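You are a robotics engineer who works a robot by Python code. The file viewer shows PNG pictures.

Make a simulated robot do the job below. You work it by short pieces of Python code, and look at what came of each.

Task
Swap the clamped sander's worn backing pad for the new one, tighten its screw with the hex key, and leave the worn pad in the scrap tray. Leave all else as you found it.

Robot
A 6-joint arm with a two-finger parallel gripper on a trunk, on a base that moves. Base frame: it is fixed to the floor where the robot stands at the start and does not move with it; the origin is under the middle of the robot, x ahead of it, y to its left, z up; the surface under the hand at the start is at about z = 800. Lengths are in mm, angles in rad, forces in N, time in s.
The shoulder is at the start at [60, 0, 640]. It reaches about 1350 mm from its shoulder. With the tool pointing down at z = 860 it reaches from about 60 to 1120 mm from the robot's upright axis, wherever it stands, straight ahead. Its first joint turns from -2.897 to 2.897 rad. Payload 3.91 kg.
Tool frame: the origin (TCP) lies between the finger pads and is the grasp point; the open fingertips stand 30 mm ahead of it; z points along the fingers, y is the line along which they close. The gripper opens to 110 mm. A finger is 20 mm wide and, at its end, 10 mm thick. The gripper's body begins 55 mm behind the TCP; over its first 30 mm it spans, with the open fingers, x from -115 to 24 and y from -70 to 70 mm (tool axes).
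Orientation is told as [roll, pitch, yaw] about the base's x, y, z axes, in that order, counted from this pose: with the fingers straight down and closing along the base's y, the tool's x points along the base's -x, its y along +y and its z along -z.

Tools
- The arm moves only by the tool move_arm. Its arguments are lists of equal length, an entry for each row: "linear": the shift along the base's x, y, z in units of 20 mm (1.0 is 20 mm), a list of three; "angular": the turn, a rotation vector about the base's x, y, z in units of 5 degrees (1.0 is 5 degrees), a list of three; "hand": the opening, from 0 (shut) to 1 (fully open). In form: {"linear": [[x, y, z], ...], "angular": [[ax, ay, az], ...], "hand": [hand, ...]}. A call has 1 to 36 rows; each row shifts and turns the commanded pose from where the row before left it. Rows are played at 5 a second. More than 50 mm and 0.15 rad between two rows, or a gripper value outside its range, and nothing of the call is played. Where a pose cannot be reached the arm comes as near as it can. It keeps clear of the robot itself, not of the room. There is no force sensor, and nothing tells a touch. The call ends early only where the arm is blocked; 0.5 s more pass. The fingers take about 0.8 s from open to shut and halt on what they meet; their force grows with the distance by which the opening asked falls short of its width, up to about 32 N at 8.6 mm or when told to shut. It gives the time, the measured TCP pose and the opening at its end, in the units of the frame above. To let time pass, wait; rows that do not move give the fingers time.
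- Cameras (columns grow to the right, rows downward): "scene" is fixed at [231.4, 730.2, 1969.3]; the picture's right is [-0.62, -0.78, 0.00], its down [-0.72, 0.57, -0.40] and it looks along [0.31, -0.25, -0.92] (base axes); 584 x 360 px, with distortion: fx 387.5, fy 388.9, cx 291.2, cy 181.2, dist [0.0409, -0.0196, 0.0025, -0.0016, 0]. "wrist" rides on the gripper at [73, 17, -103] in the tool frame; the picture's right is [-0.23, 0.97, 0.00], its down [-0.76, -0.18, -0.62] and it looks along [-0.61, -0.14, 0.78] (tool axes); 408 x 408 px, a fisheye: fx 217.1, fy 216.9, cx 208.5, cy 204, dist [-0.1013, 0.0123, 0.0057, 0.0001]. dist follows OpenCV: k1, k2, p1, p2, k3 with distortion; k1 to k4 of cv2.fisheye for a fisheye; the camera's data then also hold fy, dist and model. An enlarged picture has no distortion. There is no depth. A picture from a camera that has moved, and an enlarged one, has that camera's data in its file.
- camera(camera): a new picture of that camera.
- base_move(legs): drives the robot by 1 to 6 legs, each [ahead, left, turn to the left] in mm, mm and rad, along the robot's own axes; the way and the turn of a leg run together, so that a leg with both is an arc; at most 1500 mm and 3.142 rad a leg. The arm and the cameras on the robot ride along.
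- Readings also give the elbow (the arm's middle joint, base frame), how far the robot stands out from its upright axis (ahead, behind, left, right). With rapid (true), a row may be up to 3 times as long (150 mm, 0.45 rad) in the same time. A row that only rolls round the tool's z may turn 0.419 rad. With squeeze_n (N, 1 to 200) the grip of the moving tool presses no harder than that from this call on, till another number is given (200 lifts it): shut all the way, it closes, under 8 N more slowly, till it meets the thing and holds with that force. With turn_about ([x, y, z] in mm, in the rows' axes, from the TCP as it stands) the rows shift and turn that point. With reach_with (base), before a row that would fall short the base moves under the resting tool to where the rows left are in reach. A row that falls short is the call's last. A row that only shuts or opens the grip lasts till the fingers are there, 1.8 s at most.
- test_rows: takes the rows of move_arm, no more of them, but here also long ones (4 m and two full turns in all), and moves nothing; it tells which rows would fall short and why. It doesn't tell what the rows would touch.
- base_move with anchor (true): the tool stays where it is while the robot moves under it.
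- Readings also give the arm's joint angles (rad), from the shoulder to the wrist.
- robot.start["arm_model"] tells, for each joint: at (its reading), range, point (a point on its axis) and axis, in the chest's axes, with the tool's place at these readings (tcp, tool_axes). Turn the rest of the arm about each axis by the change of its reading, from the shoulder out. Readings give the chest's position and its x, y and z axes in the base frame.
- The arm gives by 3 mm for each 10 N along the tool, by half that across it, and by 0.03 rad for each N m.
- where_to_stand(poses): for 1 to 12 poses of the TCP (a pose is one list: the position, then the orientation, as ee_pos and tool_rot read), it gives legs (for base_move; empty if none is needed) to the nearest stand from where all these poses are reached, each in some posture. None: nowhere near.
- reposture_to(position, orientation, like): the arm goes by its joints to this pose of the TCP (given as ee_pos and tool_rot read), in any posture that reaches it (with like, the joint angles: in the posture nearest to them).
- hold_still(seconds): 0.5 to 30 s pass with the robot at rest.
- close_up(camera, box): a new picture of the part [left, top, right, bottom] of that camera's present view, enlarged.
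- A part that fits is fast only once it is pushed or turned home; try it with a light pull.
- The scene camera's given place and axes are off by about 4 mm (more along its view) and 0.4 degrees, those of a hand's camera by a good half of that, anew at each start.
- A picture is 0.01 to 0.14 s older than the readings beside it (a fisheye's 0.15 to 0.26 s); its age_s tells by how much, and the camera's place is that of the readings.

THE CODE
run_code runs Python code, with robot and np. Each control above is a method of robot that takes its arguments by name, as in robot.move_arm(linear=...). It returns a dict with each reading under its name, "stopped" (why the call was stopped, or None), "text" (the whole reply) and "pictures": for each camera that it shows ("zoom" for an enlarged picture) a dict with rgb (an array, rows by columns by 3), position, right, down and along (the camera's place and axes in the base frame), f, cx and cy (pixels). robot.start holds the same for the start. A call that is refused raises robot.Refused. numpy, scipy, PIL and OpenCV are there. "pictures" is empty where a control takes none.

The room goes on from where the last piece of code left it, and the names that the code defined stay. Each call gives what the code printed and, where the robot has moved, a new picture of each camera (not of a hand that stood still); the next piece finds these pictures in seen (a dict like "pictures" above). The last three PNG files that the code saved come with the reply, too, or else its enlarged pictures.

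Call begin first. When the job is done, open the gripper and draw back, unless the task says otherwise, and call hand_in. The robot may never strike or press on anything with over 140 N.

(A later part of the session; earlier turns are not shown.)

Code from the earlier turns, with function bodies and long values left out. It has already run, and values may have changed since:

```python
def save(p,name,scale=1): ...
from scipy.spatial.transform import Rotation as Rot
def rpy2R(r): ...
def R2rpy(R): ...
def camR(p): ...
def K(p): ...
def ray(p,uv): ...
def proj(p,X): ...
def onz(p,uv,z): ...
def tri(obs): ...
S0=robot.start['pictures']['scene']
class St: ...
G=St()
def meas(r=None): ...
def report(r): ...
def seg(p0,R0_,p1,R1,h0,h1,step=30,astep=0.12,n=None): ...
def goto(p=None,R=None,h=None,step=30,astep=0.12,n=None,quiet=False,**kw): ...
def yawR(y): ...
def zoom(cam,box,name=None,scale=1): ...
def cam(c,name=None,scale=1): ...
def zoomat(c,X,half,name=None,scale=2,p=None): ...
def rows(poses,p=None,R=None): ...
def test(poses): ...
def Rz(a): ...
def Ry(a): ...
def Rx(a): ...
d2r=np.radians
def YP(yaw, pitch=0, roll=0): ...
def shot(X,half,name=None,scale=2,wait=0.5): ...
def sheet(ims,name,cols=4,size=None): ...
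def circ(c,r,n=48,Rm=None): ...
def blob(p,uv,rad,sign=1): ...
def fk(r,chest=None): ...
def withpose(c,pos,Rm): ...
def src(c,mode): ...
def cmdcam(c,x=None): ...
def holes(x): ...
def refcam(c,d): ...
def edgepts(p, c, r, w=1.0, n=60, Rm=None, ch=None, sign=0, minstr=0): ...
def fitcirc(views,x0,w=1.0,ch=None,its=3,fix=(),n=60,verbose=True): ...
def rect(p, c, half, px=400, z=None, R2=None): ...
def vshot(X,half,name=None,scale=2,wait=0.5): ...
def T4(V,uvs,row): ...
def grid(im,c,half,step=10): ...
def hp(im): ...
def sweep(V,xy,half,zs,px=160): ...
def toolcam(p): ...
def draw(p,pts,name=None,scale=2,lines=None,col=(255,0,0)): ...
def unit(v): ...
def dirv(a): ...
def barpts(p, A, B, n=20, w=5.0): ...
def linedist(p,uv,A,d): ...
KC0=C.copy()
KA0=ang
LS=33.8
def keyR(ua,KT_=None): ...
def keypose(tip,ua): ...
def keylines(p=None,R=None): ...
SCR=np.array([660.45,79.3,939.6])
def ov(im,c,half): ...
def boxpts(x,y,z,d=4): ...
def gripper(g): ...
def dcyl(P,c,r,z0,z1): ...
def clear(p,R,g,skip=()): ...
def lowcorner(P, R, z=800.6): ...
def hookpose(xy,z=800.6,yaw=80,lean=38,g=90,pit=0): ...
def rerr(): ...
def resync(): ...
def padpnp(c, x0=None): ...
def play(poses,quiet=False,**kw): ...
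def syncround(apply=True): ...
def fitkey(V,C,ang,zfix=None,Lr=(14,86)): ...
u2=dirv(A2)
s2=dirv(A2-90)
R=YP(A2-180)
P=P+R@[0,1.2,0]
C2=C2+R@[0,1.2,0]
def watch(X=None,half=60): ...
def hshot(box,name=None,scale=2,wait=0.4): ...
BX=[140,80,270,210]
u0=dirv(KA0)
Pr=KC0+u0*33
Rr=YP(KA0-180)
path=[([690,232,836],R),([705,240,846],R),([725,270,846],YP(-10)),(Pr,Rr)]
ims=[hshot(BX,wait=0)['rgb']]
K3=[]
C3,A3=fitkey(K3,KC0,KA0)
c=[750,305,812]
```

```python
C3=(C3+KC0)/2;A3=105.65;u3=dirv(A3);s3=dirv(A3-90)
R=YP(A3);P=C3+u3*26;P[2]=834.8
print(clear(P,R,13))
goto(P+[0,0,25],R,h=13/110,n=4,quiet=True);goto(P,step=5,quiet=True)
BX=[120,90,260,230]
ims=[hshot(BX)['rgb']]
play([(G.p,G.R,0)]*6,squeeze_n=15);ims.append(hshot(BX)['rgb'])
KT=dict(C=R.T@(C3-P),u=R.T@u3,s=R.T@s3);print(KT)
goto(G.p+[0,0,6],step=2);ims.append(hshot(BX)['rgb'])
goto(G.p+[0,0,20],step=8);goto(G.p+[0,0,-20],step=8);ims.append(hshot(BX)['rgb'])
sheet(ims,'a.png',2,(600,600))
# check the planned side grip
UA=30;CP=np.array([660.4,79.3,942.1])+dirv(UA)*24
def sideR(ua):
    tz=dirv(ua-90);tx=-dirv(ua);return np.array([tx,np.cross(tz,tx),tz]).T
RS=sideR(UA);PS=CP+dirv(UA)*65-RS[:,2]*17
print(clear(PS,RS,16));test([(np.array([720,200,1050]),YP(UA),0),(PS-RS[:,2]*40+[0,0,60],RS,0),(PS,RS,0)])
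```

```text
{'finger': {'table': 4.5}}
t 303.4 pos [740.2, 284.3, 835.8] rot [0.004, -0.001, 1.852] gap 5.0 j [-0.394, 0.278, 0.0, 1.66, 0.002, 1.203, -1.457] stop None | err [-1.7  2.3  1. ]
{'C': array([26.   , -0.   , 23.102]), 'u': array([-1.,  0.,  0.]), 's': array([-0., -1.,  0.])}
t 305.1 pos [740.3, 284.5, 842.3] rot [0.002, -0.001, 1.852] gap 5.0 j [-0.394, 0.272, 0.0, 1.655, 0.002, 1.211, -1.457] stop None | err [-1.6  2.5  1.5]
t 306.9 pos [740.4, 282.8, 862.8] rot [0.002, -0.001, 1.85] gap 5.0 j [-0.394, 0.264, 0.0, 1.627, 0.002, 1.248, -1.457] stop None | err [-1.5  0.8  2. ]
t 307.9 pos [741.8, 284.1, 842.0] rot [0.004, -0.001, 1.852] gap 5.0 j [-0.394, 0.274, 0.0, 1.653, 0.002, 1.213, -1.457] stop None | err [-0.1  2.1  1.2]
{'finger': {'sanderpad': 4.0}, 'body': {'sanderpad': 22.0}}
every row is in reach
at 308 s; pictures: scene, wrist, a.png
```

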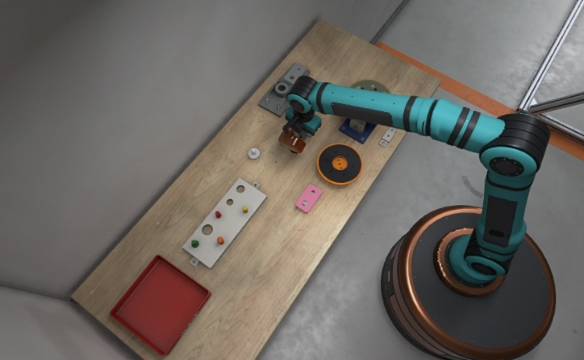

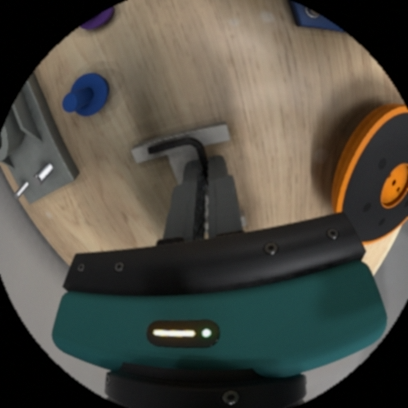

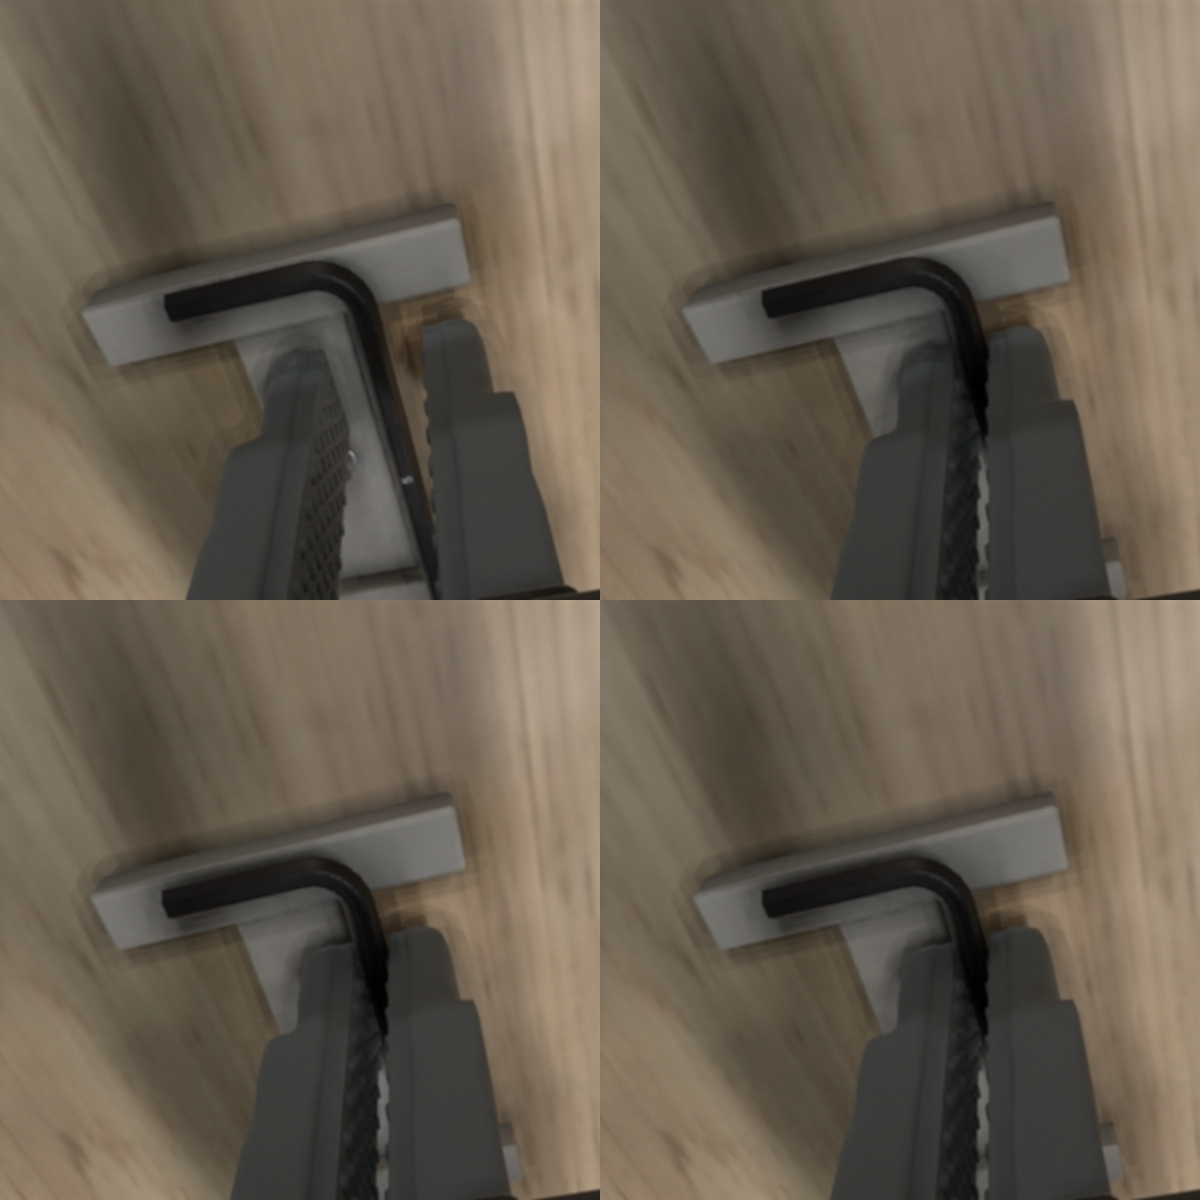

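```python
def chk(minigap=3):
    if G.last['finger_gap']<minigap: raise RuntimeError('lost')
RP=YP(UA);PP=CP-RP@KT['C'];print(PP)
ims=[]
for p_,R_ in [([*G.p[:2],910],G.R),([*G.p[:2],990],G.R),([720,190,990],YP(70)),([*PP[:2],990],RP),([*PP[:2],974],RP)]:
    goto(p_,R_,step=10,astep=0.07);chk();ims.append(hshot(BX)['rgb'])
sheet(ims,'a.png',3,(540,540))
```

```text
[703.701 104.3   965.202]
t 310.3 pos [741.0, 283.1, 911.5] rot [0.004, -0.001, 1.85] gap 5.0 j [-0.394, 0.248, 0.0, 1.559, 0.002, 1.333, -1.457] stop None | err [-0.9  1.1  1.5]
t 313.0 pos [741.9, 283.4, 991.3] rot [0.002, -0.001, 1.852] gap 5.0 j [-0.394, 0.236, 0.0, 1.429, 0.002, 1.475, -1.457] stop None | err [0.  1.4 1.3]
t 316.0 pos [718.8, 191.9, 992.2] rot [0.0, -0.001, 1.229] gap 5.0 j [-0.281, 0.148, 0.0, 1.543, 0.002, 1.447, -0.948] stop None | err [-1.2  1.9  2.2]
t 319.1 pos [701.8, 105.1, 991.0] rot [0.0, 0.001, 0.531] gap 5.0 j [-0.161, 0.089, 0.0, 1.616, 0.002, 1.436, -0.37] stop None | err [-1.9  0.8  1. ]
t 320.5 pos [702.2, 104.1, 974.6] rot [0.0, 0.001, 0.531] gap 5.0 j [-0.161, 0.089, 0.0, 1.642, 0.0, 1.407, -0.37] stop None | err [-1.5 -0.2  0.6]
at 321 s; pictures: scene, wrist, a.png
```

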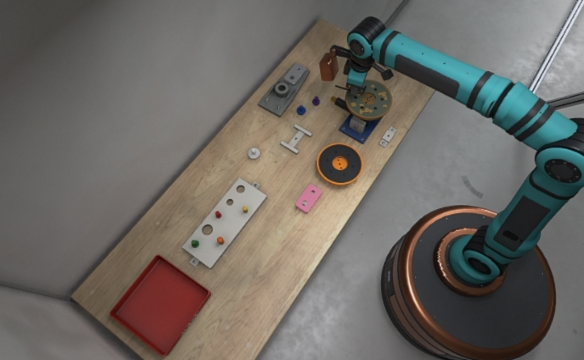

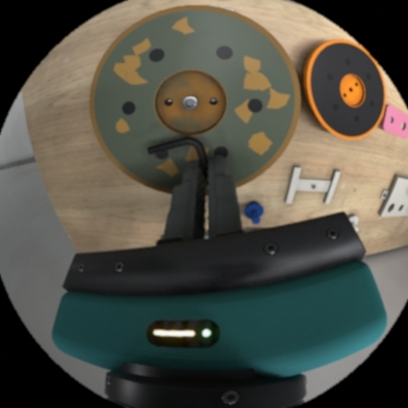

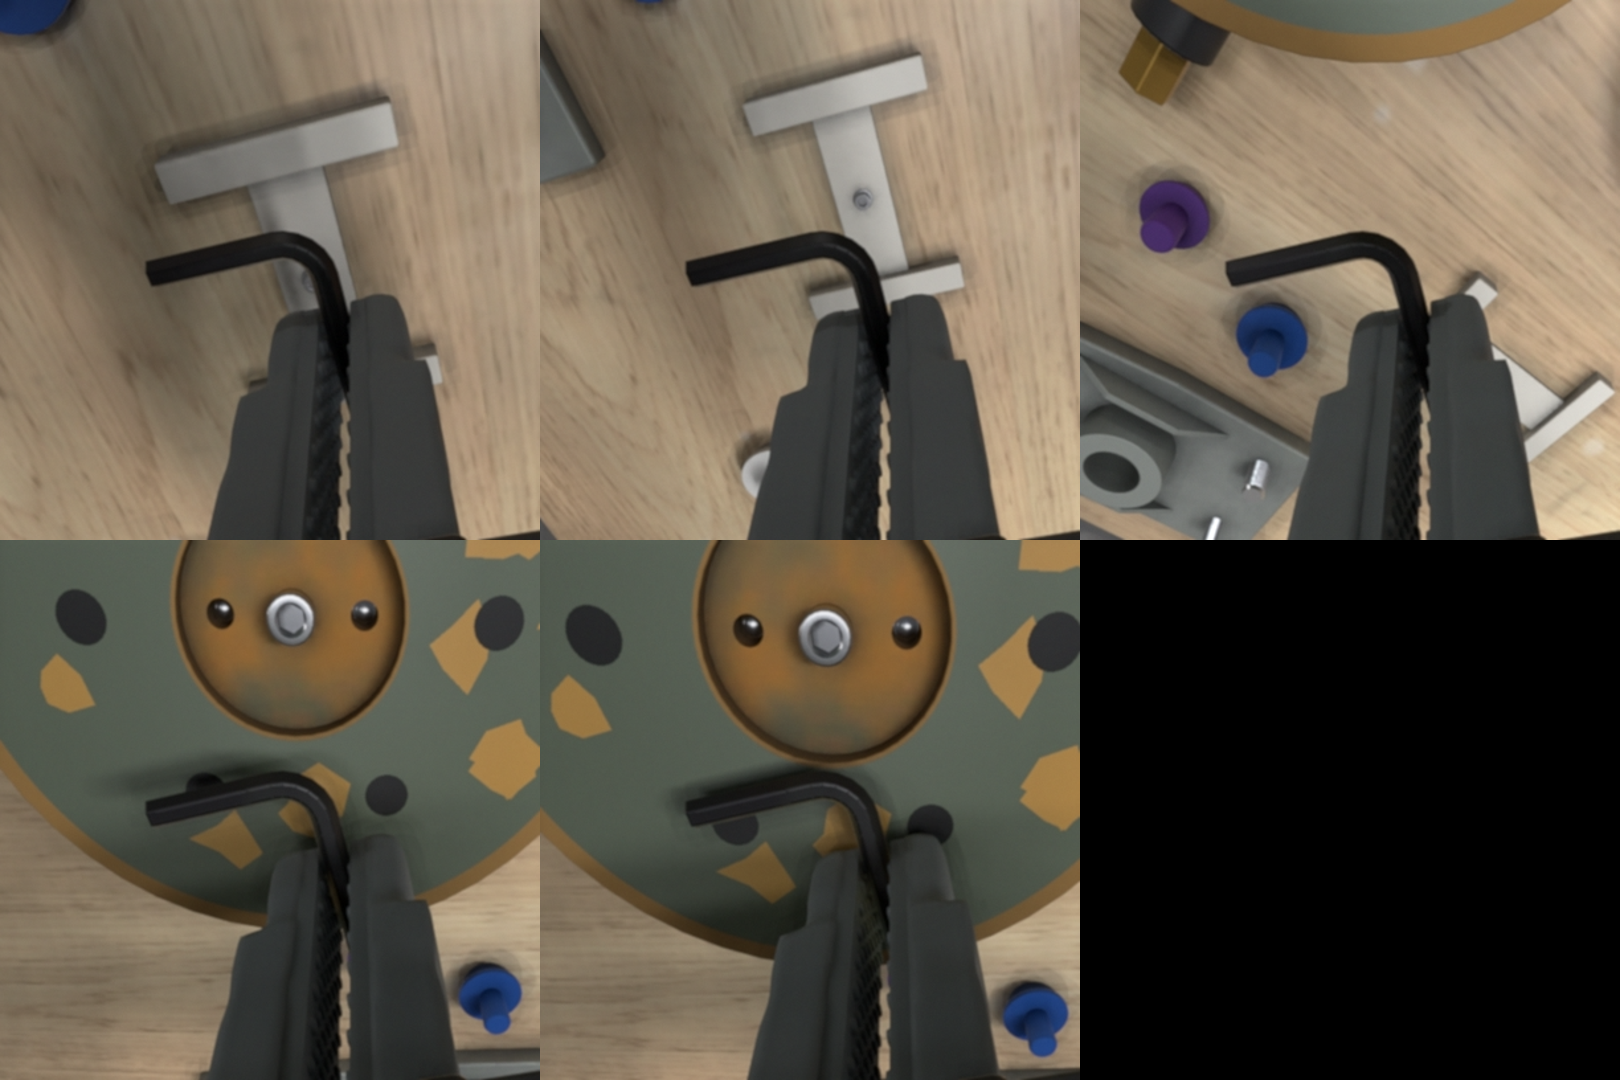

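```python
goto([*PP[:2],969.6],step=2)
goto(h=9/110,n=1);G.last=robot.hold_still(seconds=.5)
goto(h=14/110,n=1,quiet=True);goto(G.p+[0,0,25],step=8,quiet=True)
K4=[]
for p_,R_ in [([705,105,1010],YP(UA)),([705,105,1010],YP(-30)),([705,105,1010],YP(-80))]:
    goto(p_,R_,h=1,quiet=True);K4.append(vshot([712,102,942],66))
C4,A4=fitkey(K4,CP,UA)
c=[715,100,942.1]
sheet([grid(rect(v,c,60,600),c,60) for v in K4],'a.png',2)
```

```text
t 321.9 pos [701.9, 105.2, 971.4] rot [0.0, 0.001, 0.531] gap 5.0 j [-0.162, 0.091, 0.0, 1.649, 0.0, 1.4, -0.368] stop None | err [-1.8  0.9  1.8]
t 322.8 pos [702.3, 104.8, 971.3] rot [0.0, 0.003, 0.531] gap 11.6 j [-0.161, 0.093, 0.0, 1.649, 0.0, 1.4, -0.37] stop None | err [-1.4  0.5  1.7]
key [680.439  90.242 941.874  29.397] 0.21
at 333 s; pictures: scene, wrist, a.png
```

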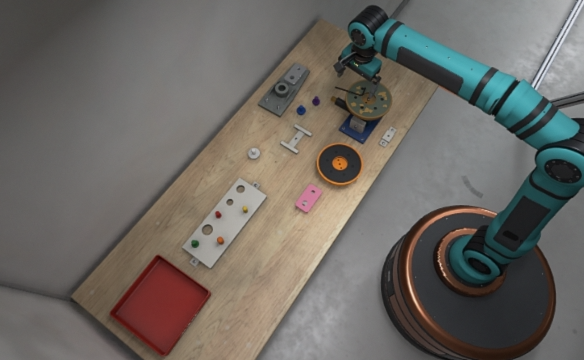

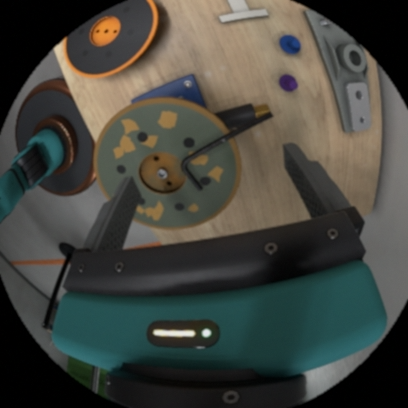

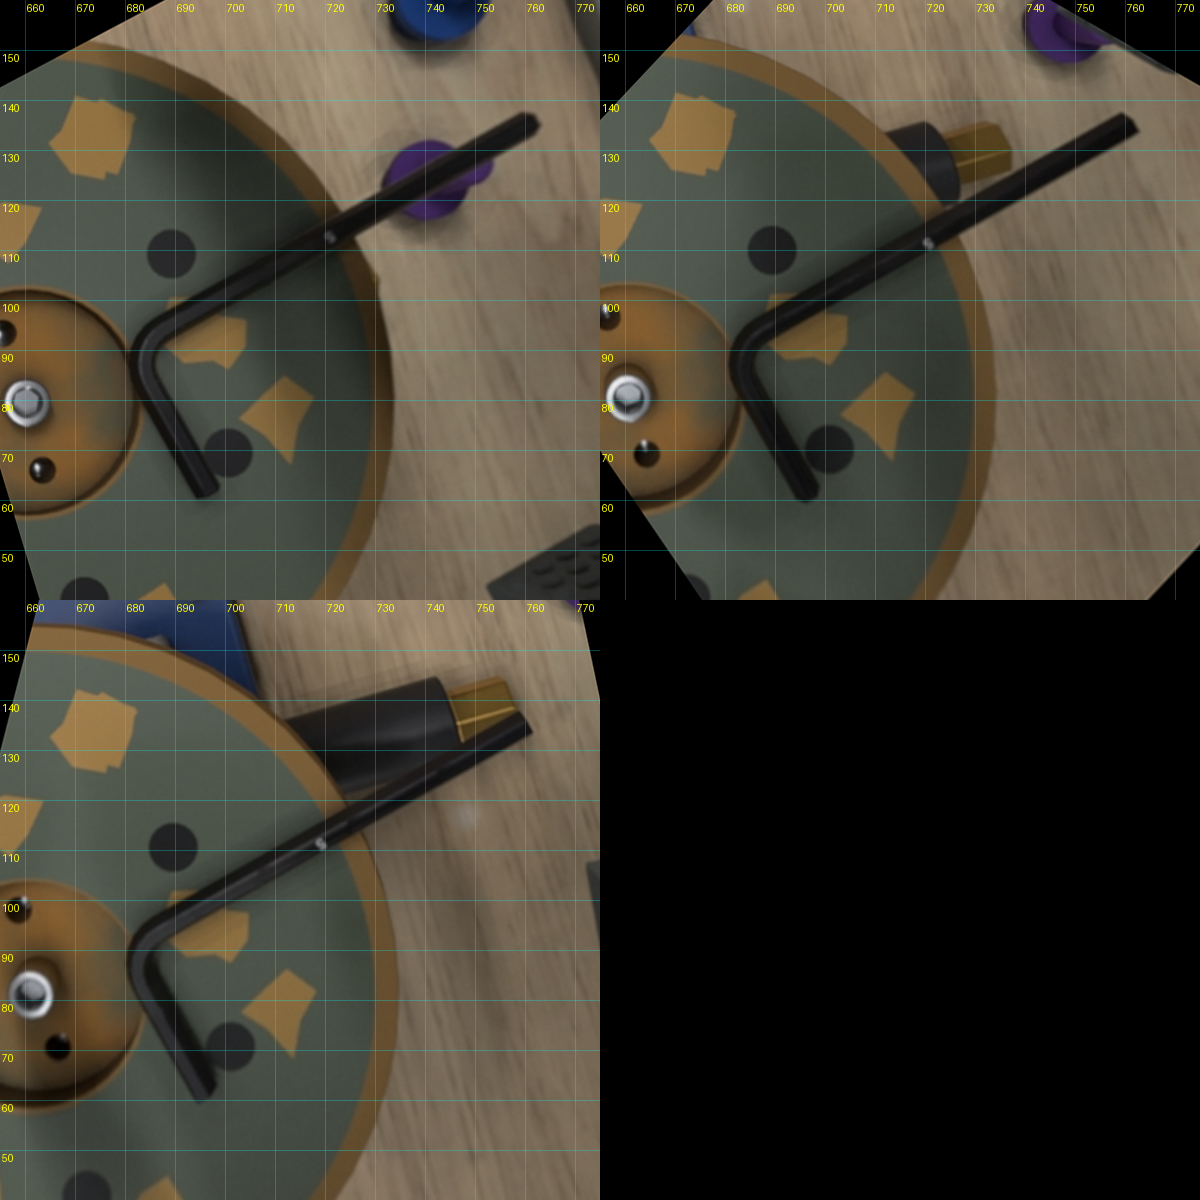

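```python
LG=66;ZG=16
RS=sideR(A4);PS=C4+dirv(A4)*LG-RS[:,2]*ZG
print(clear(PS,RS,16))
goto([740,170,1040],YP(A4),h=18/110,quiet=True)
goto(PS-RS[:,2]*50+[0,0,40],RS,astep=0.1,quiet=True);goto(PS-RS[:,2]*25,step=12)
kl4=[[C4+dirv(A4)*91,C4,C4+dirv(A4-90)*33.8]]
z=vshot(C4+dirv(A4)*45,60);draw(z,[C4],'a',2,lines=kl4)
```

```text
{'finger': {'sanderpad': 3.8}, 'body': {'sanderpad': 20.9}}
t 342.2 pos [715.4, 158.5, 944.0] rot [-1.568, 0.005, 0.514] gap 17.7 j [-0.548, 0.202, 0.0, 1.953, -1.552, 1.599, 0.581] stop None | err [-2.4  0.1  2.1]
at 343 s; pictures: scene, wrist, a.png
```

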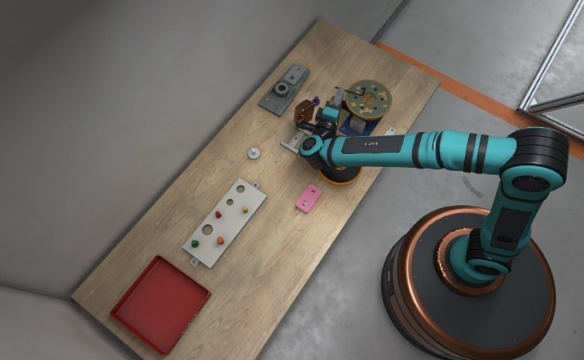

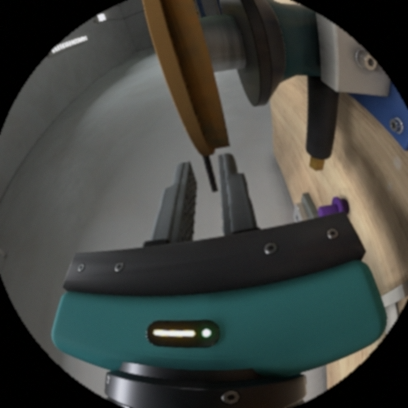

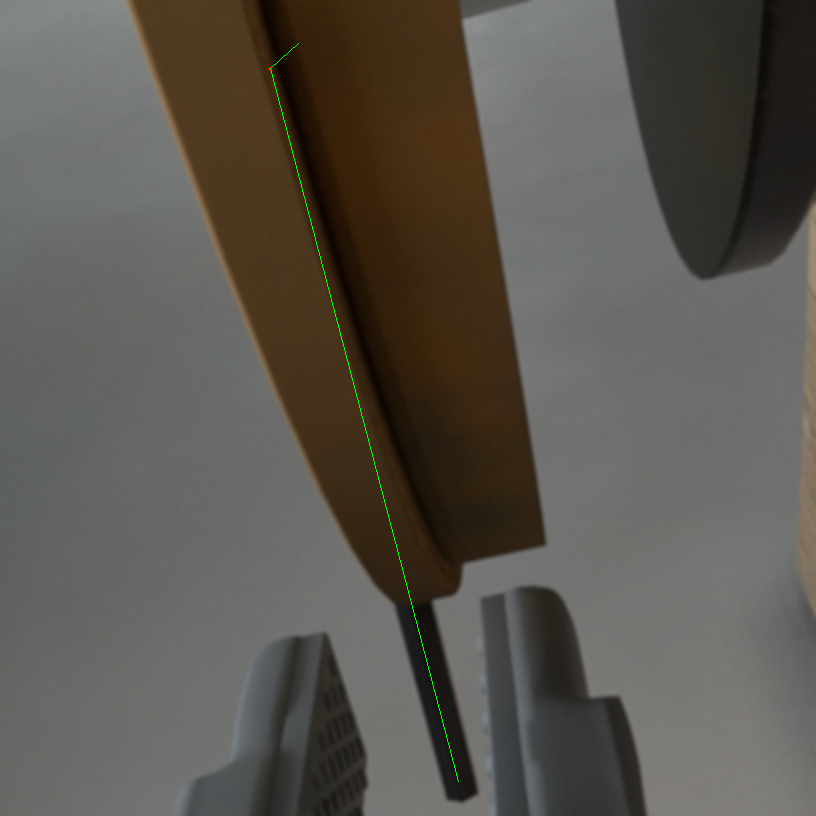

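```python
goto(PS+[0,0,0.2],step=5)
play([(G.p,G.R,0)]*6,squeeze_n=15)
KT=dict(C=RS.T@(C4-PS),u=RS.T@dirv(A4),s=RS.T@dirv(A4-90));KT['C'][1]=0;print(KT)
goto(G.p+[0,0,25],step=5);chk()
BX=[130,60,260,190]
ims=[hshot(BX)['rgb']]
goto(G.p+[0,0,-10],step=5,squeeze_n=200);chk();ims.append(hshot(BX)['rgb'])
for i in range(2):
    goto(G.p+[0,0,20],step=10,quiet=True);goto(G.p+[0,0,-20],step=10);chk();ims.append(hshot(BX,wait=1)['rgb'])
sheet(ims,'a.png',2,(600,600))
```

```text
t 344.3 pos [728.3, 136.6, 944.4] rot [-1.568, 0.006, 0.514] gap 17.7 j [-0.51, 0.202, 0.0, 1.955, -1.573, 1.566, 0.581] stop None | err [-1.8  0.   2.3]
t 346.4 pos [728.6, 136.9, 944.2] rot [-1.568, 0.005, 0.514] gap 4.2 j [-0.51, 0.202, 0.0, 1.953, -1.573, 1.566, 0.581] stop None | err [-1.5  0.3  2.1]
{'C': array([66.,  0., 16.]), 'u': array([-1.,  0., -0.]), 's': array([0., 0., 1.])}
t 347.9 pos [728.4, 137.7, 968.1] rot [-1.567, 0.007, 0.516] gap 4.2 j [-0.51, 0.183, 0.0, 1.929, -1.571, 1.566, 0.538] stop None | err [-1.7  1.1  1. ]
t 349.3 pos [728.6, 138.6, 959.4] rot [-1.57, 0.009, 0.514] gap 3.7 j [-0.51, 0.19, 0.0, 1.937, -1.573, 1.566, 0.552] stop None | err [-1.5  2.   2.3]
t 351.5 pos [729.4, 137.8, 961.1] rot [-1.57, 0.008, 0.516] gap 3.7 j [-0.508, 0.19, 0.0, 1.937, -1.573, 1.566, 0.552] stop None | err [-0.7  1.2  4. ]
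t 354.4 pos [729.4, 137.4, 959.0] rot [-1.57, 0.008, 0.516] gap 3.7 j [-0.508, 0.19, 0.0, 1.939, -1.574, 1.564, 0.553] stop None | err [-0.7  0.8  1.9]
at 355 s; pictures: scene, wrist, a.png
```

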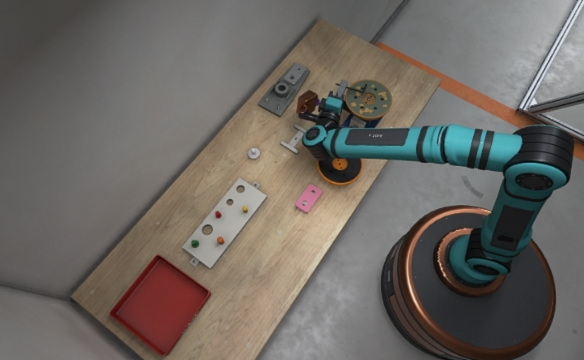

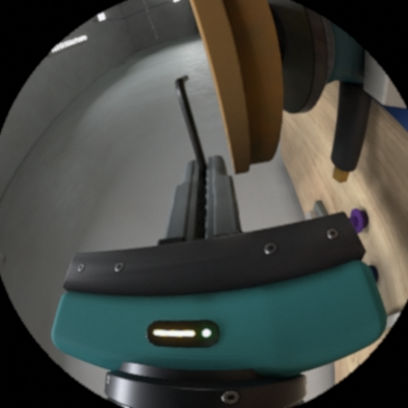

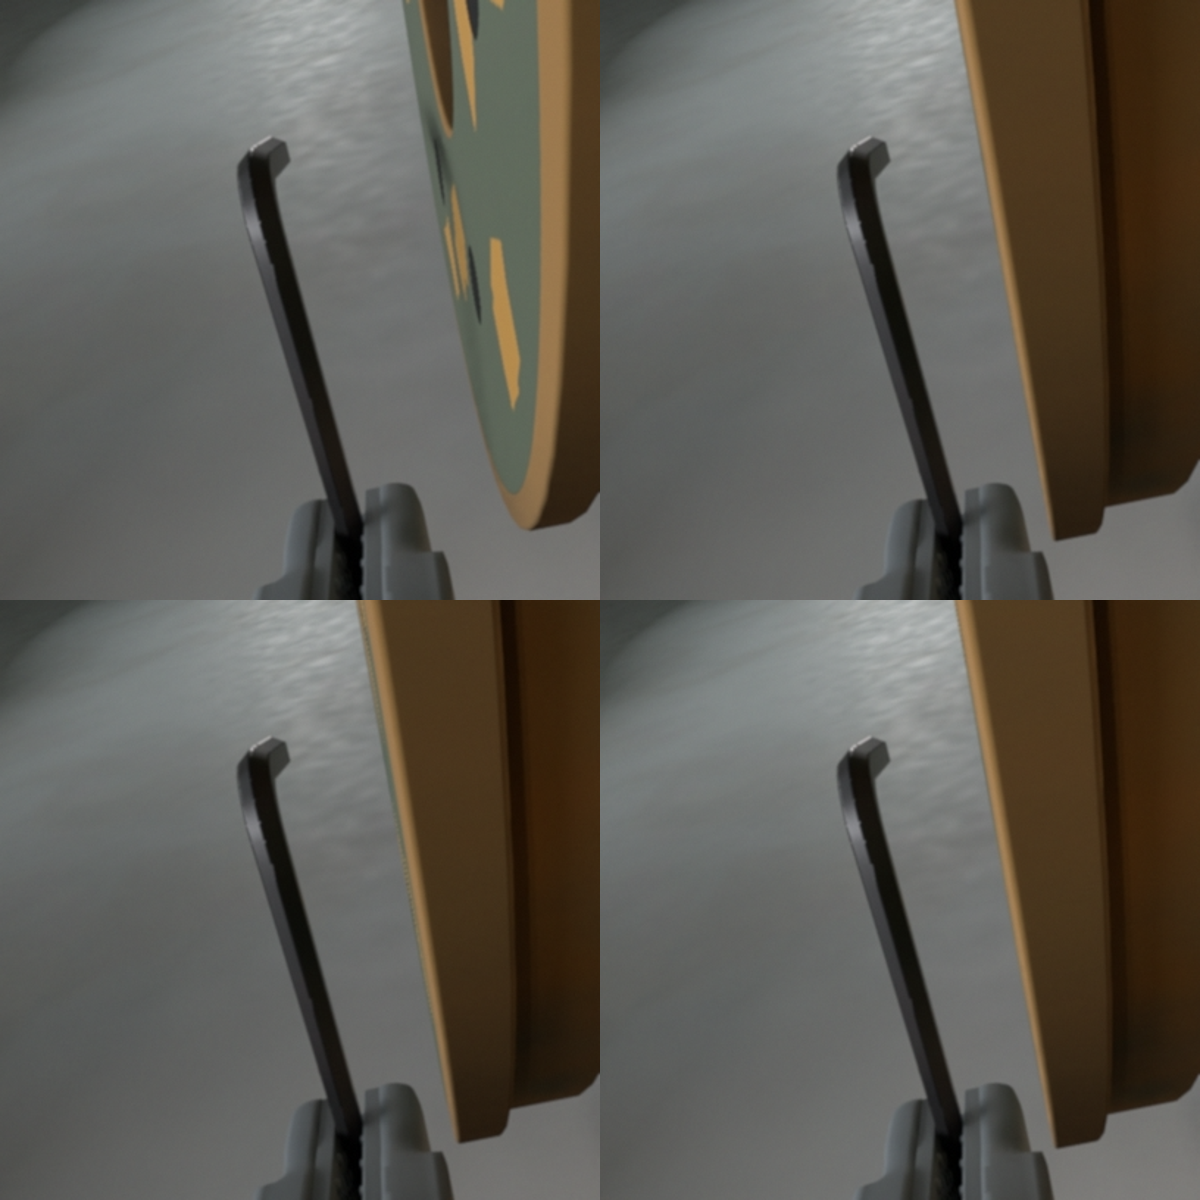

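```python
def keyat(c,R): return np.array(c,float)-R@KT['C'],R
c0=G.p+G.R@KT['C']
goto(*keyat([672,86,985],RS),step=8,quiet=True);chk()
ims=[]
R1=keyR(A4);rv=Rot.from_matrix(R1@RS.T).as_rotvec()
for a,b in ((0,1/3),(1/3,2/3),(2/3,1)):
    play([keyat([672,86,985+10*t],Rot.from_rotvec(rv*t).as_matrix()@RS)+(0,) for t in np.linspace(a,b,11)[1:]]);chk();ims.append(hshot(BX)['rgb'])
sheet(ims,'a.png',3,(540,540))
zoomat('scene',[672,86,970],25,'b',2)
```

```text
t 359.4 pos [720.1, 131.8, 997.6] rot [-1.051, 0.006, 0.521] gap 3.7 j [-0.464, 0.094, 0.0, 1.787, -1.084, 1.374, 0.244] stop None | err [-2.6  1.3  1.3]
t 362.6 pos [723.5, 127.0, 1007.7] rot [-0.527, 0.001, 0.519] gap 3.7 j [-0.34, 0.087, 0.0, 1.637, -0.534, 1.344, -0.075] stop None | err [-2.1  1.6  2.2]
t 365.6 pos [727.4, 118.9, 1013.7] rot [0.001, -0.005, 0.52] gap 3.7 j [-0.175, 0.133, 0.0, 1.522, 0.003, 1.48, -0.346] stop None | err [-2.1  0.5  2.7]
at 366 s; pictures: scene, wrist, a.png, b.png
```

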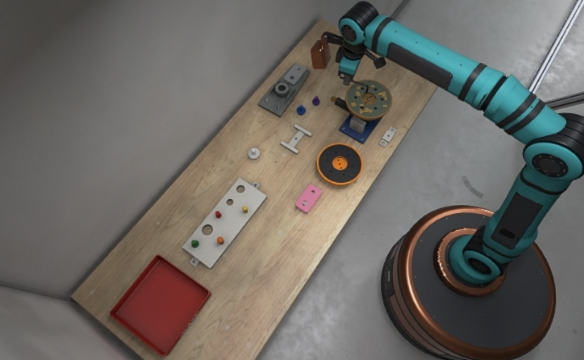

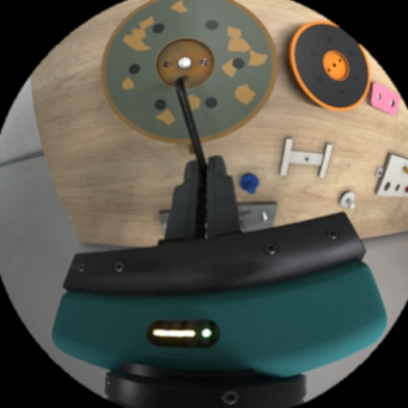

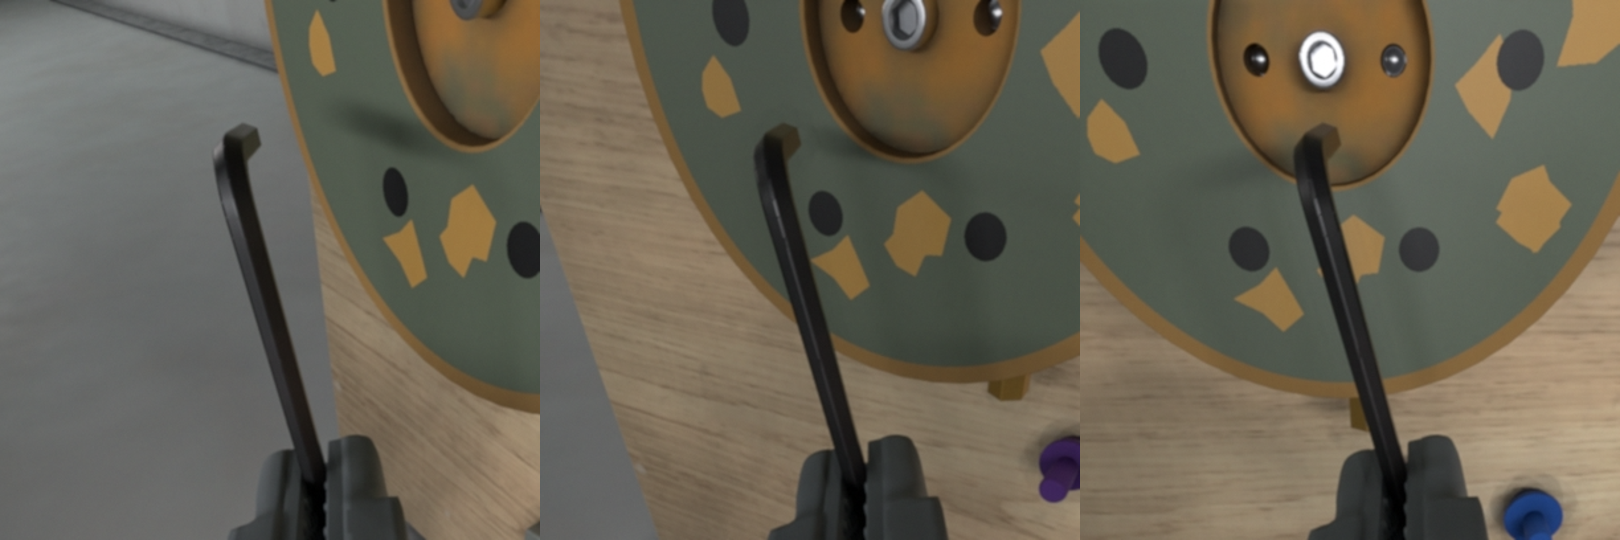

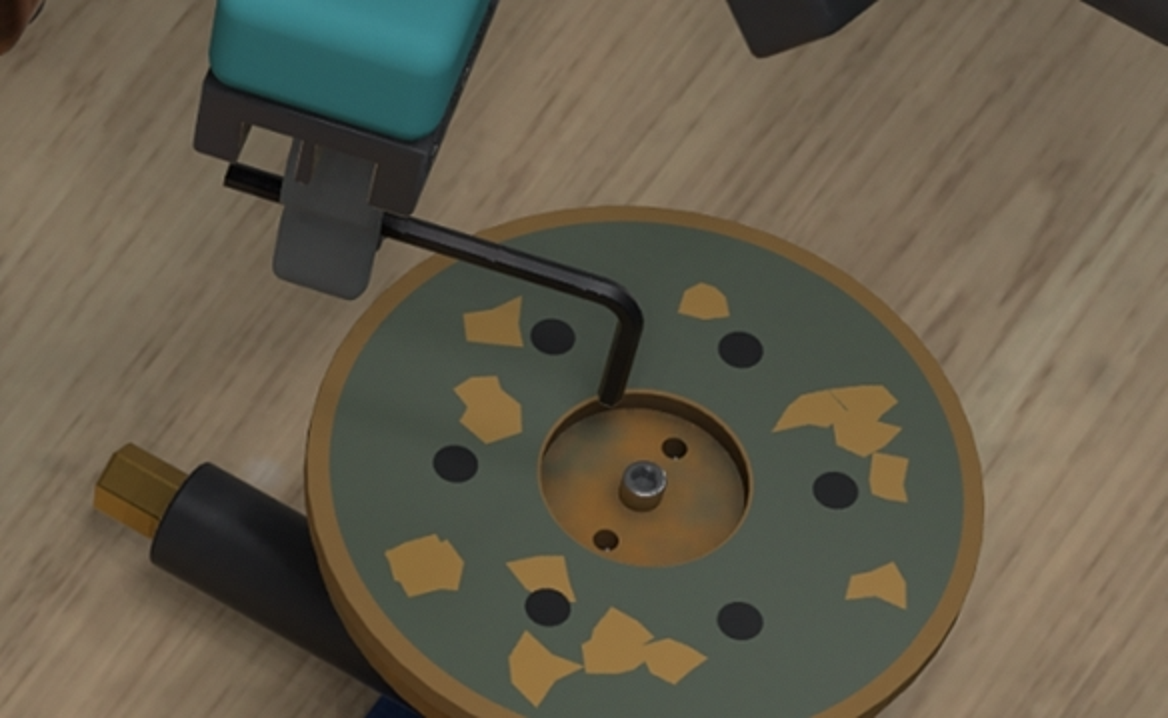

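```python
def hexpts(c,af,ang,R=None):
    a=d2r(ang)+np.arange(7)*np.pi/3;P=np.c_[np.cos(a),np.sin(a),0*a]*af/np.sqrt(3)
    return np.array(c)+(P if R is None else P@R.T)
def polar(im,c,half,rmin,rmax):
    pass
z=hshot([160,40,210,90]);cz=cmdcam(z)
tip=G.p+G.R@(KT['C']+KT['s']*LS);cor=G.p+G.R@KT['C'];ua=np.degrees(R2rpy(G.R)[2])
draw(cz,[SCR],'a',2,lines=[hexpts(tip,5,ua),hexpts(SCR-[0,0,3.5],5,22),[tip,cor,cor+dirv(ua)*30]])
sheet([grid(rect(cz,SCR-[0,0,3.5],6,600),SCR,6,1),grid(rect(cz,tip,6,600),tip,6,1)],'b.png',2)
print(tip,ua)
```

```text
[672.   86.  961.2] 29.396943755603495
at 367 s; pictures: scene, wrist, a.png, b.png
```

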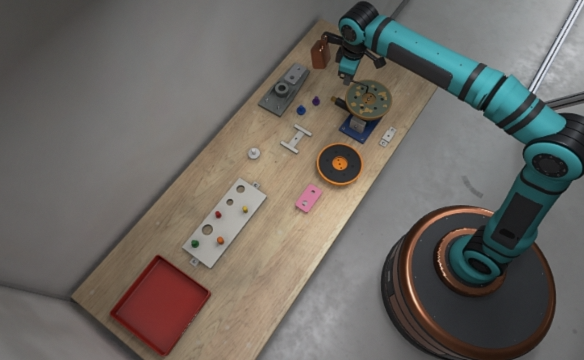

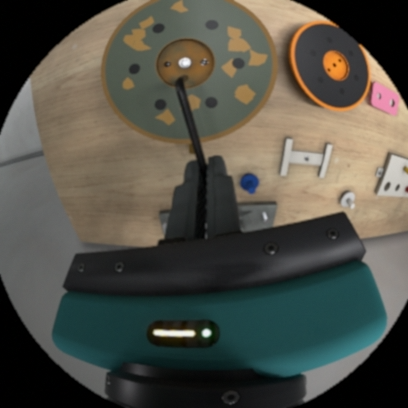

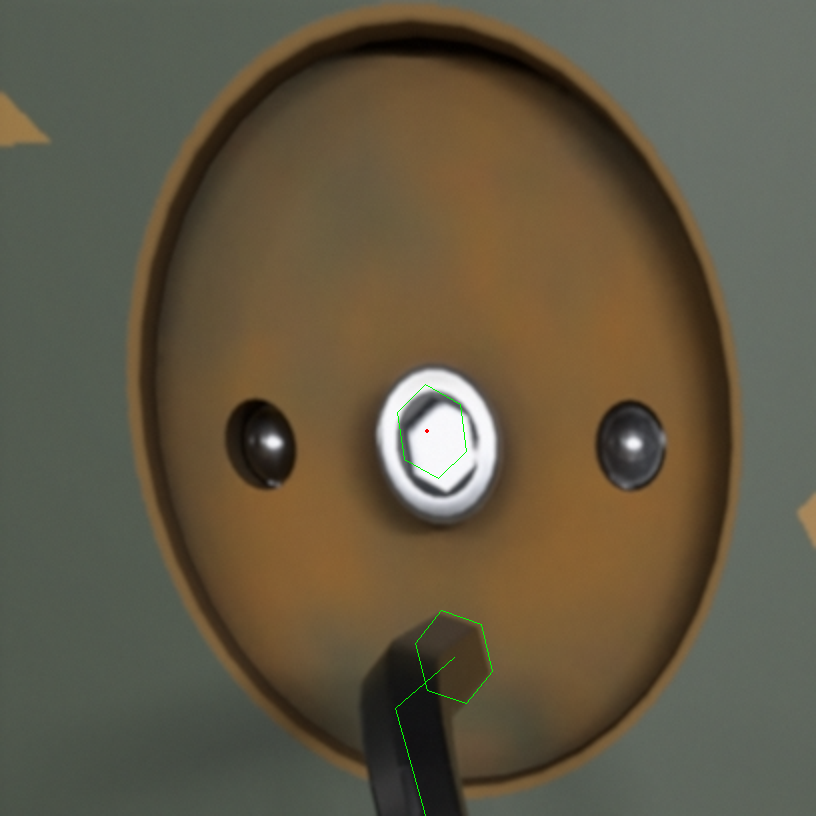

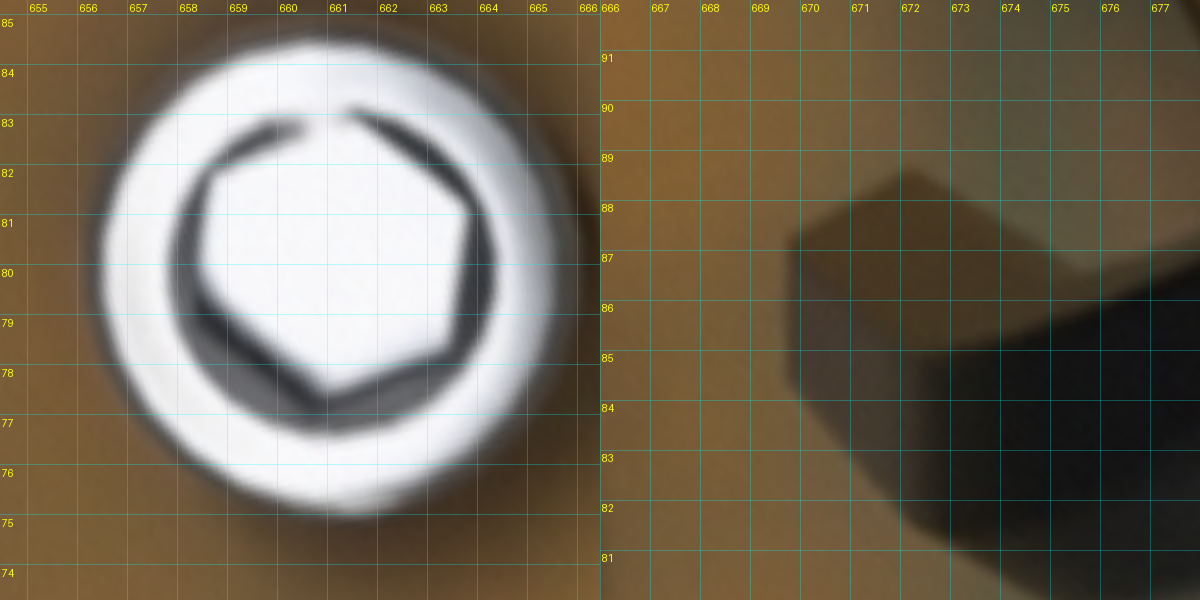

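```python
LS=33.5;KT['C']=KT['C']+np.array([-0.08,-0.27,0])
def keyyaw(tip,a0,a1,dz=0,deg=6):
    n=max(1,int(np.ceil(abs(a1-a0)/deg)))
    return [keypose(np.array(tip)+[0,0,dz*t],a0+(a1-a0)*t)+(0,) for t in np.linspace(0,1,n+1)[1:]]
BXS=[158,47,214,103]
def padapp(cz,x0=None,ch=[-1,1,0.5],zc=939.9):
    x=np.r_[SCR[:2] if x0 is None else x0[:2],zc,23.7]
    x=fitcirc([cz],x,2.0,ch=ch,its=1,fix=(2,3),verbose=False)
    x=fitcirc([cz],x,0.8,ch=ch,its=2,fix=(2,),verbose=False)
    return x
def tipnow(): return G.p+G.R@(KT['C']+KT['s']*LS)
def servo(ua,ztip,n=4,tol=0.15,**kw):
    for i in range(n):
        cz=cmdcam(hshot(BXS));x=padapp(cz,**kw);e=x[:2]-tipnow()[:2];print('servo',x,'e',e.round(2))
        if np.linalg.norm(e)<tol or i==n-1: break
        goto(*keypose([*(tipnow()[:2]+e),ztip],ua),quiet=True)
    return cz,x
goto(*keypose(SCR+[0,0,15],ua),step=8,quiet=True)
play(keyyaw(SCR+[0,0,15],ua,-158.5));UA=-158.5
test([keypose(SCR,a)+(0,) for a in np.linspace(-158.5,170,12)])
goto(*keypose(SCR+[0,0,2],UA),step=4)
cz,x=servo(UA,941.6)
draw(cz,[x[:3]],'a',2,lines=[hexpts(tipnow(),5,UA),circ(x[:3],x[3])])
zoomat('scene',SCR+[0,0,8],12,'b',2)
```

```text
t 375.2 pos [597.5, 55.9, 1005.8] rot [-0.005, 0.001, -2.756] gap 3.7 j [-0.101, -0.096, 0.0, 1.789, 0.003, 1.447, 2.859] stop None | err [-1.7  1.   1.7]
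every row is in reach
t 376.4 pos [597.9, 56.0, 992.4] rot [-0.005, -0.001, -2.756] gap 3.7 j [-0.103, -0.094, 0.0, 1.812, 0.003, 1.424, 2.861] stop None | err [-1.3  1.1  1.3]
servo [659.815  77.555 939.9    23.65 ] e [-0.63 -1.74]
servo [660.013  77.875 939.9    23.701] e [0.2  0.32]
servo [659.989  77.398 939.9    23.744] e [-0.02 -0.48]
servo [659.981  76.947 939.9    23.74 ] e [-0.01 -0.45]
at 380 s; pictures: scene, wrist, a.png, b.png
```

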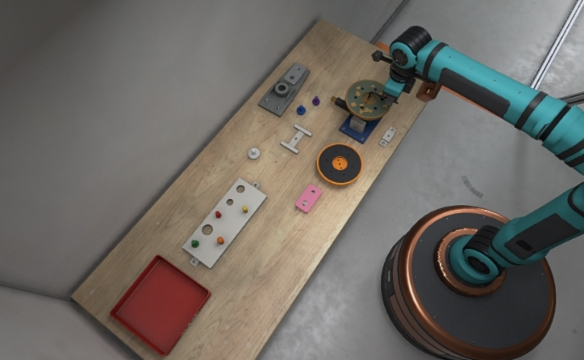

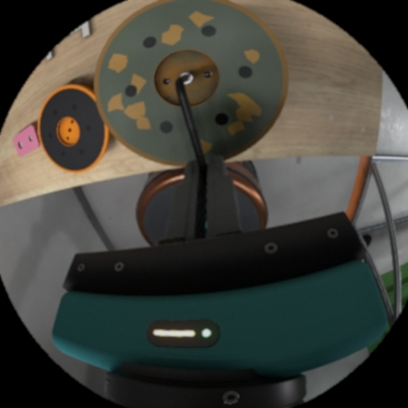

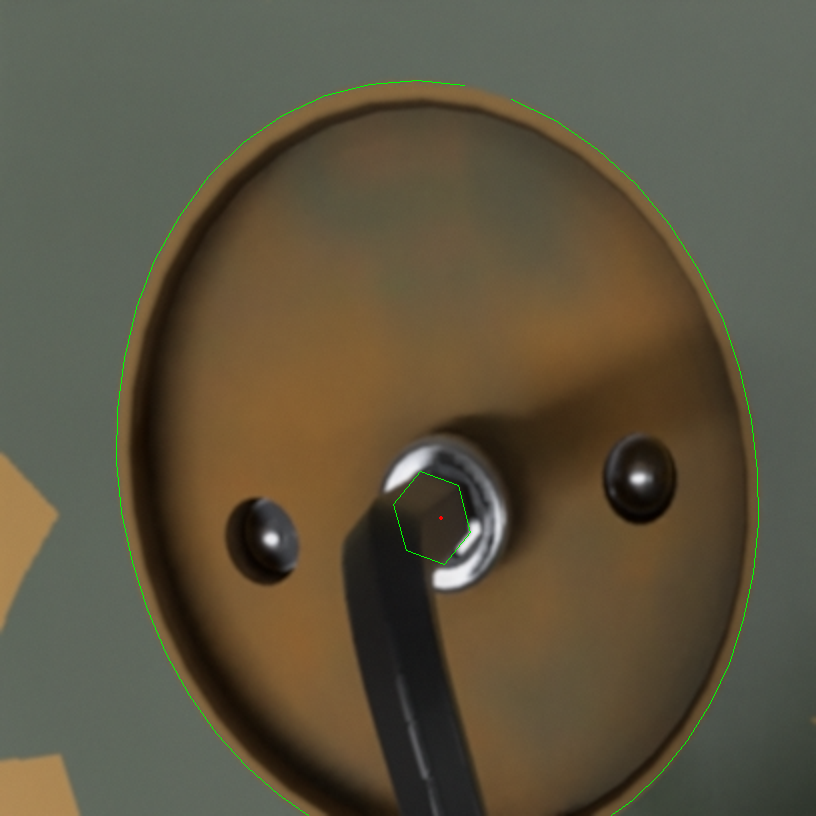

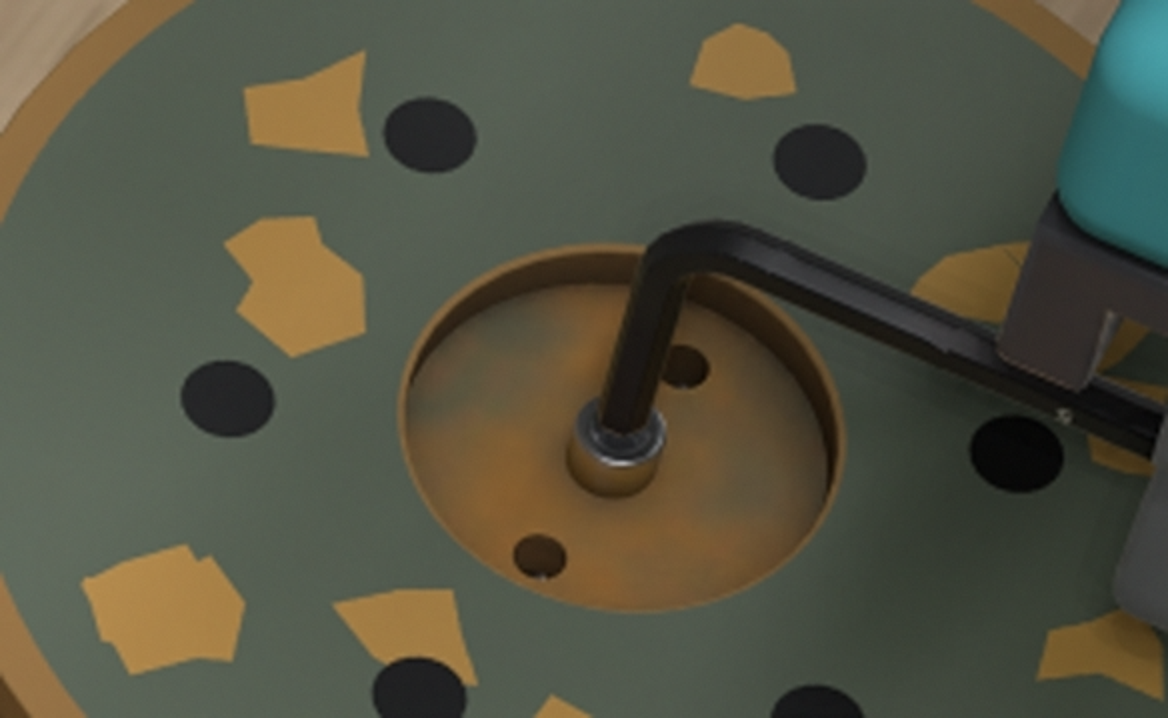

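```python
def sview(X=None,half=10):
    return zoomat('scene',SCR+[0,0,8] if X is None else X,half,None,1,S0)['rgb']
goto(*keypose(tipnow()+[0,-0.45,0],UA),quiet=True)
cz,x=servo(UA,941.6,n=4,tol=0.2)
ims=[sview()];ims2=[cz['rgb']]
for zt in (939.6,938.1,936.6):
    goto(*keypose([*tipnow()[:2],zt],UA),step=1,quiet=True);cz=cmdcam(hshot(BXS));x=padapp(cz);print(zt,x,x[:2]-tipnow()[:2],fk(G.last)[0][2]-G.p[2]);ims.append(sview());ims2.append(cz['rgb'])
sheet(ims,'a.png',2,(730,450));sheet(ims2,'b.png',4)
```

```text
servo [659.699  77.098 939.9    23.621] e [-0.29  0.15]
servo [659.827  77.247 939.9    23.664] e [0.13 0.15]
939.6 [659.855  77.924 939.9    23.674] [0.155 0.826] 4.14875755677474
938.1 [659.707  77.116 939.9    23.625] [0.007 0.018] 3.4771844108614687
936.6 [660.007  77.081 939.9    23.557] [ 0.308 -0.017] 5.505950741627885
at 385 s; pictures: scene, wrist, a.png, b.png
```

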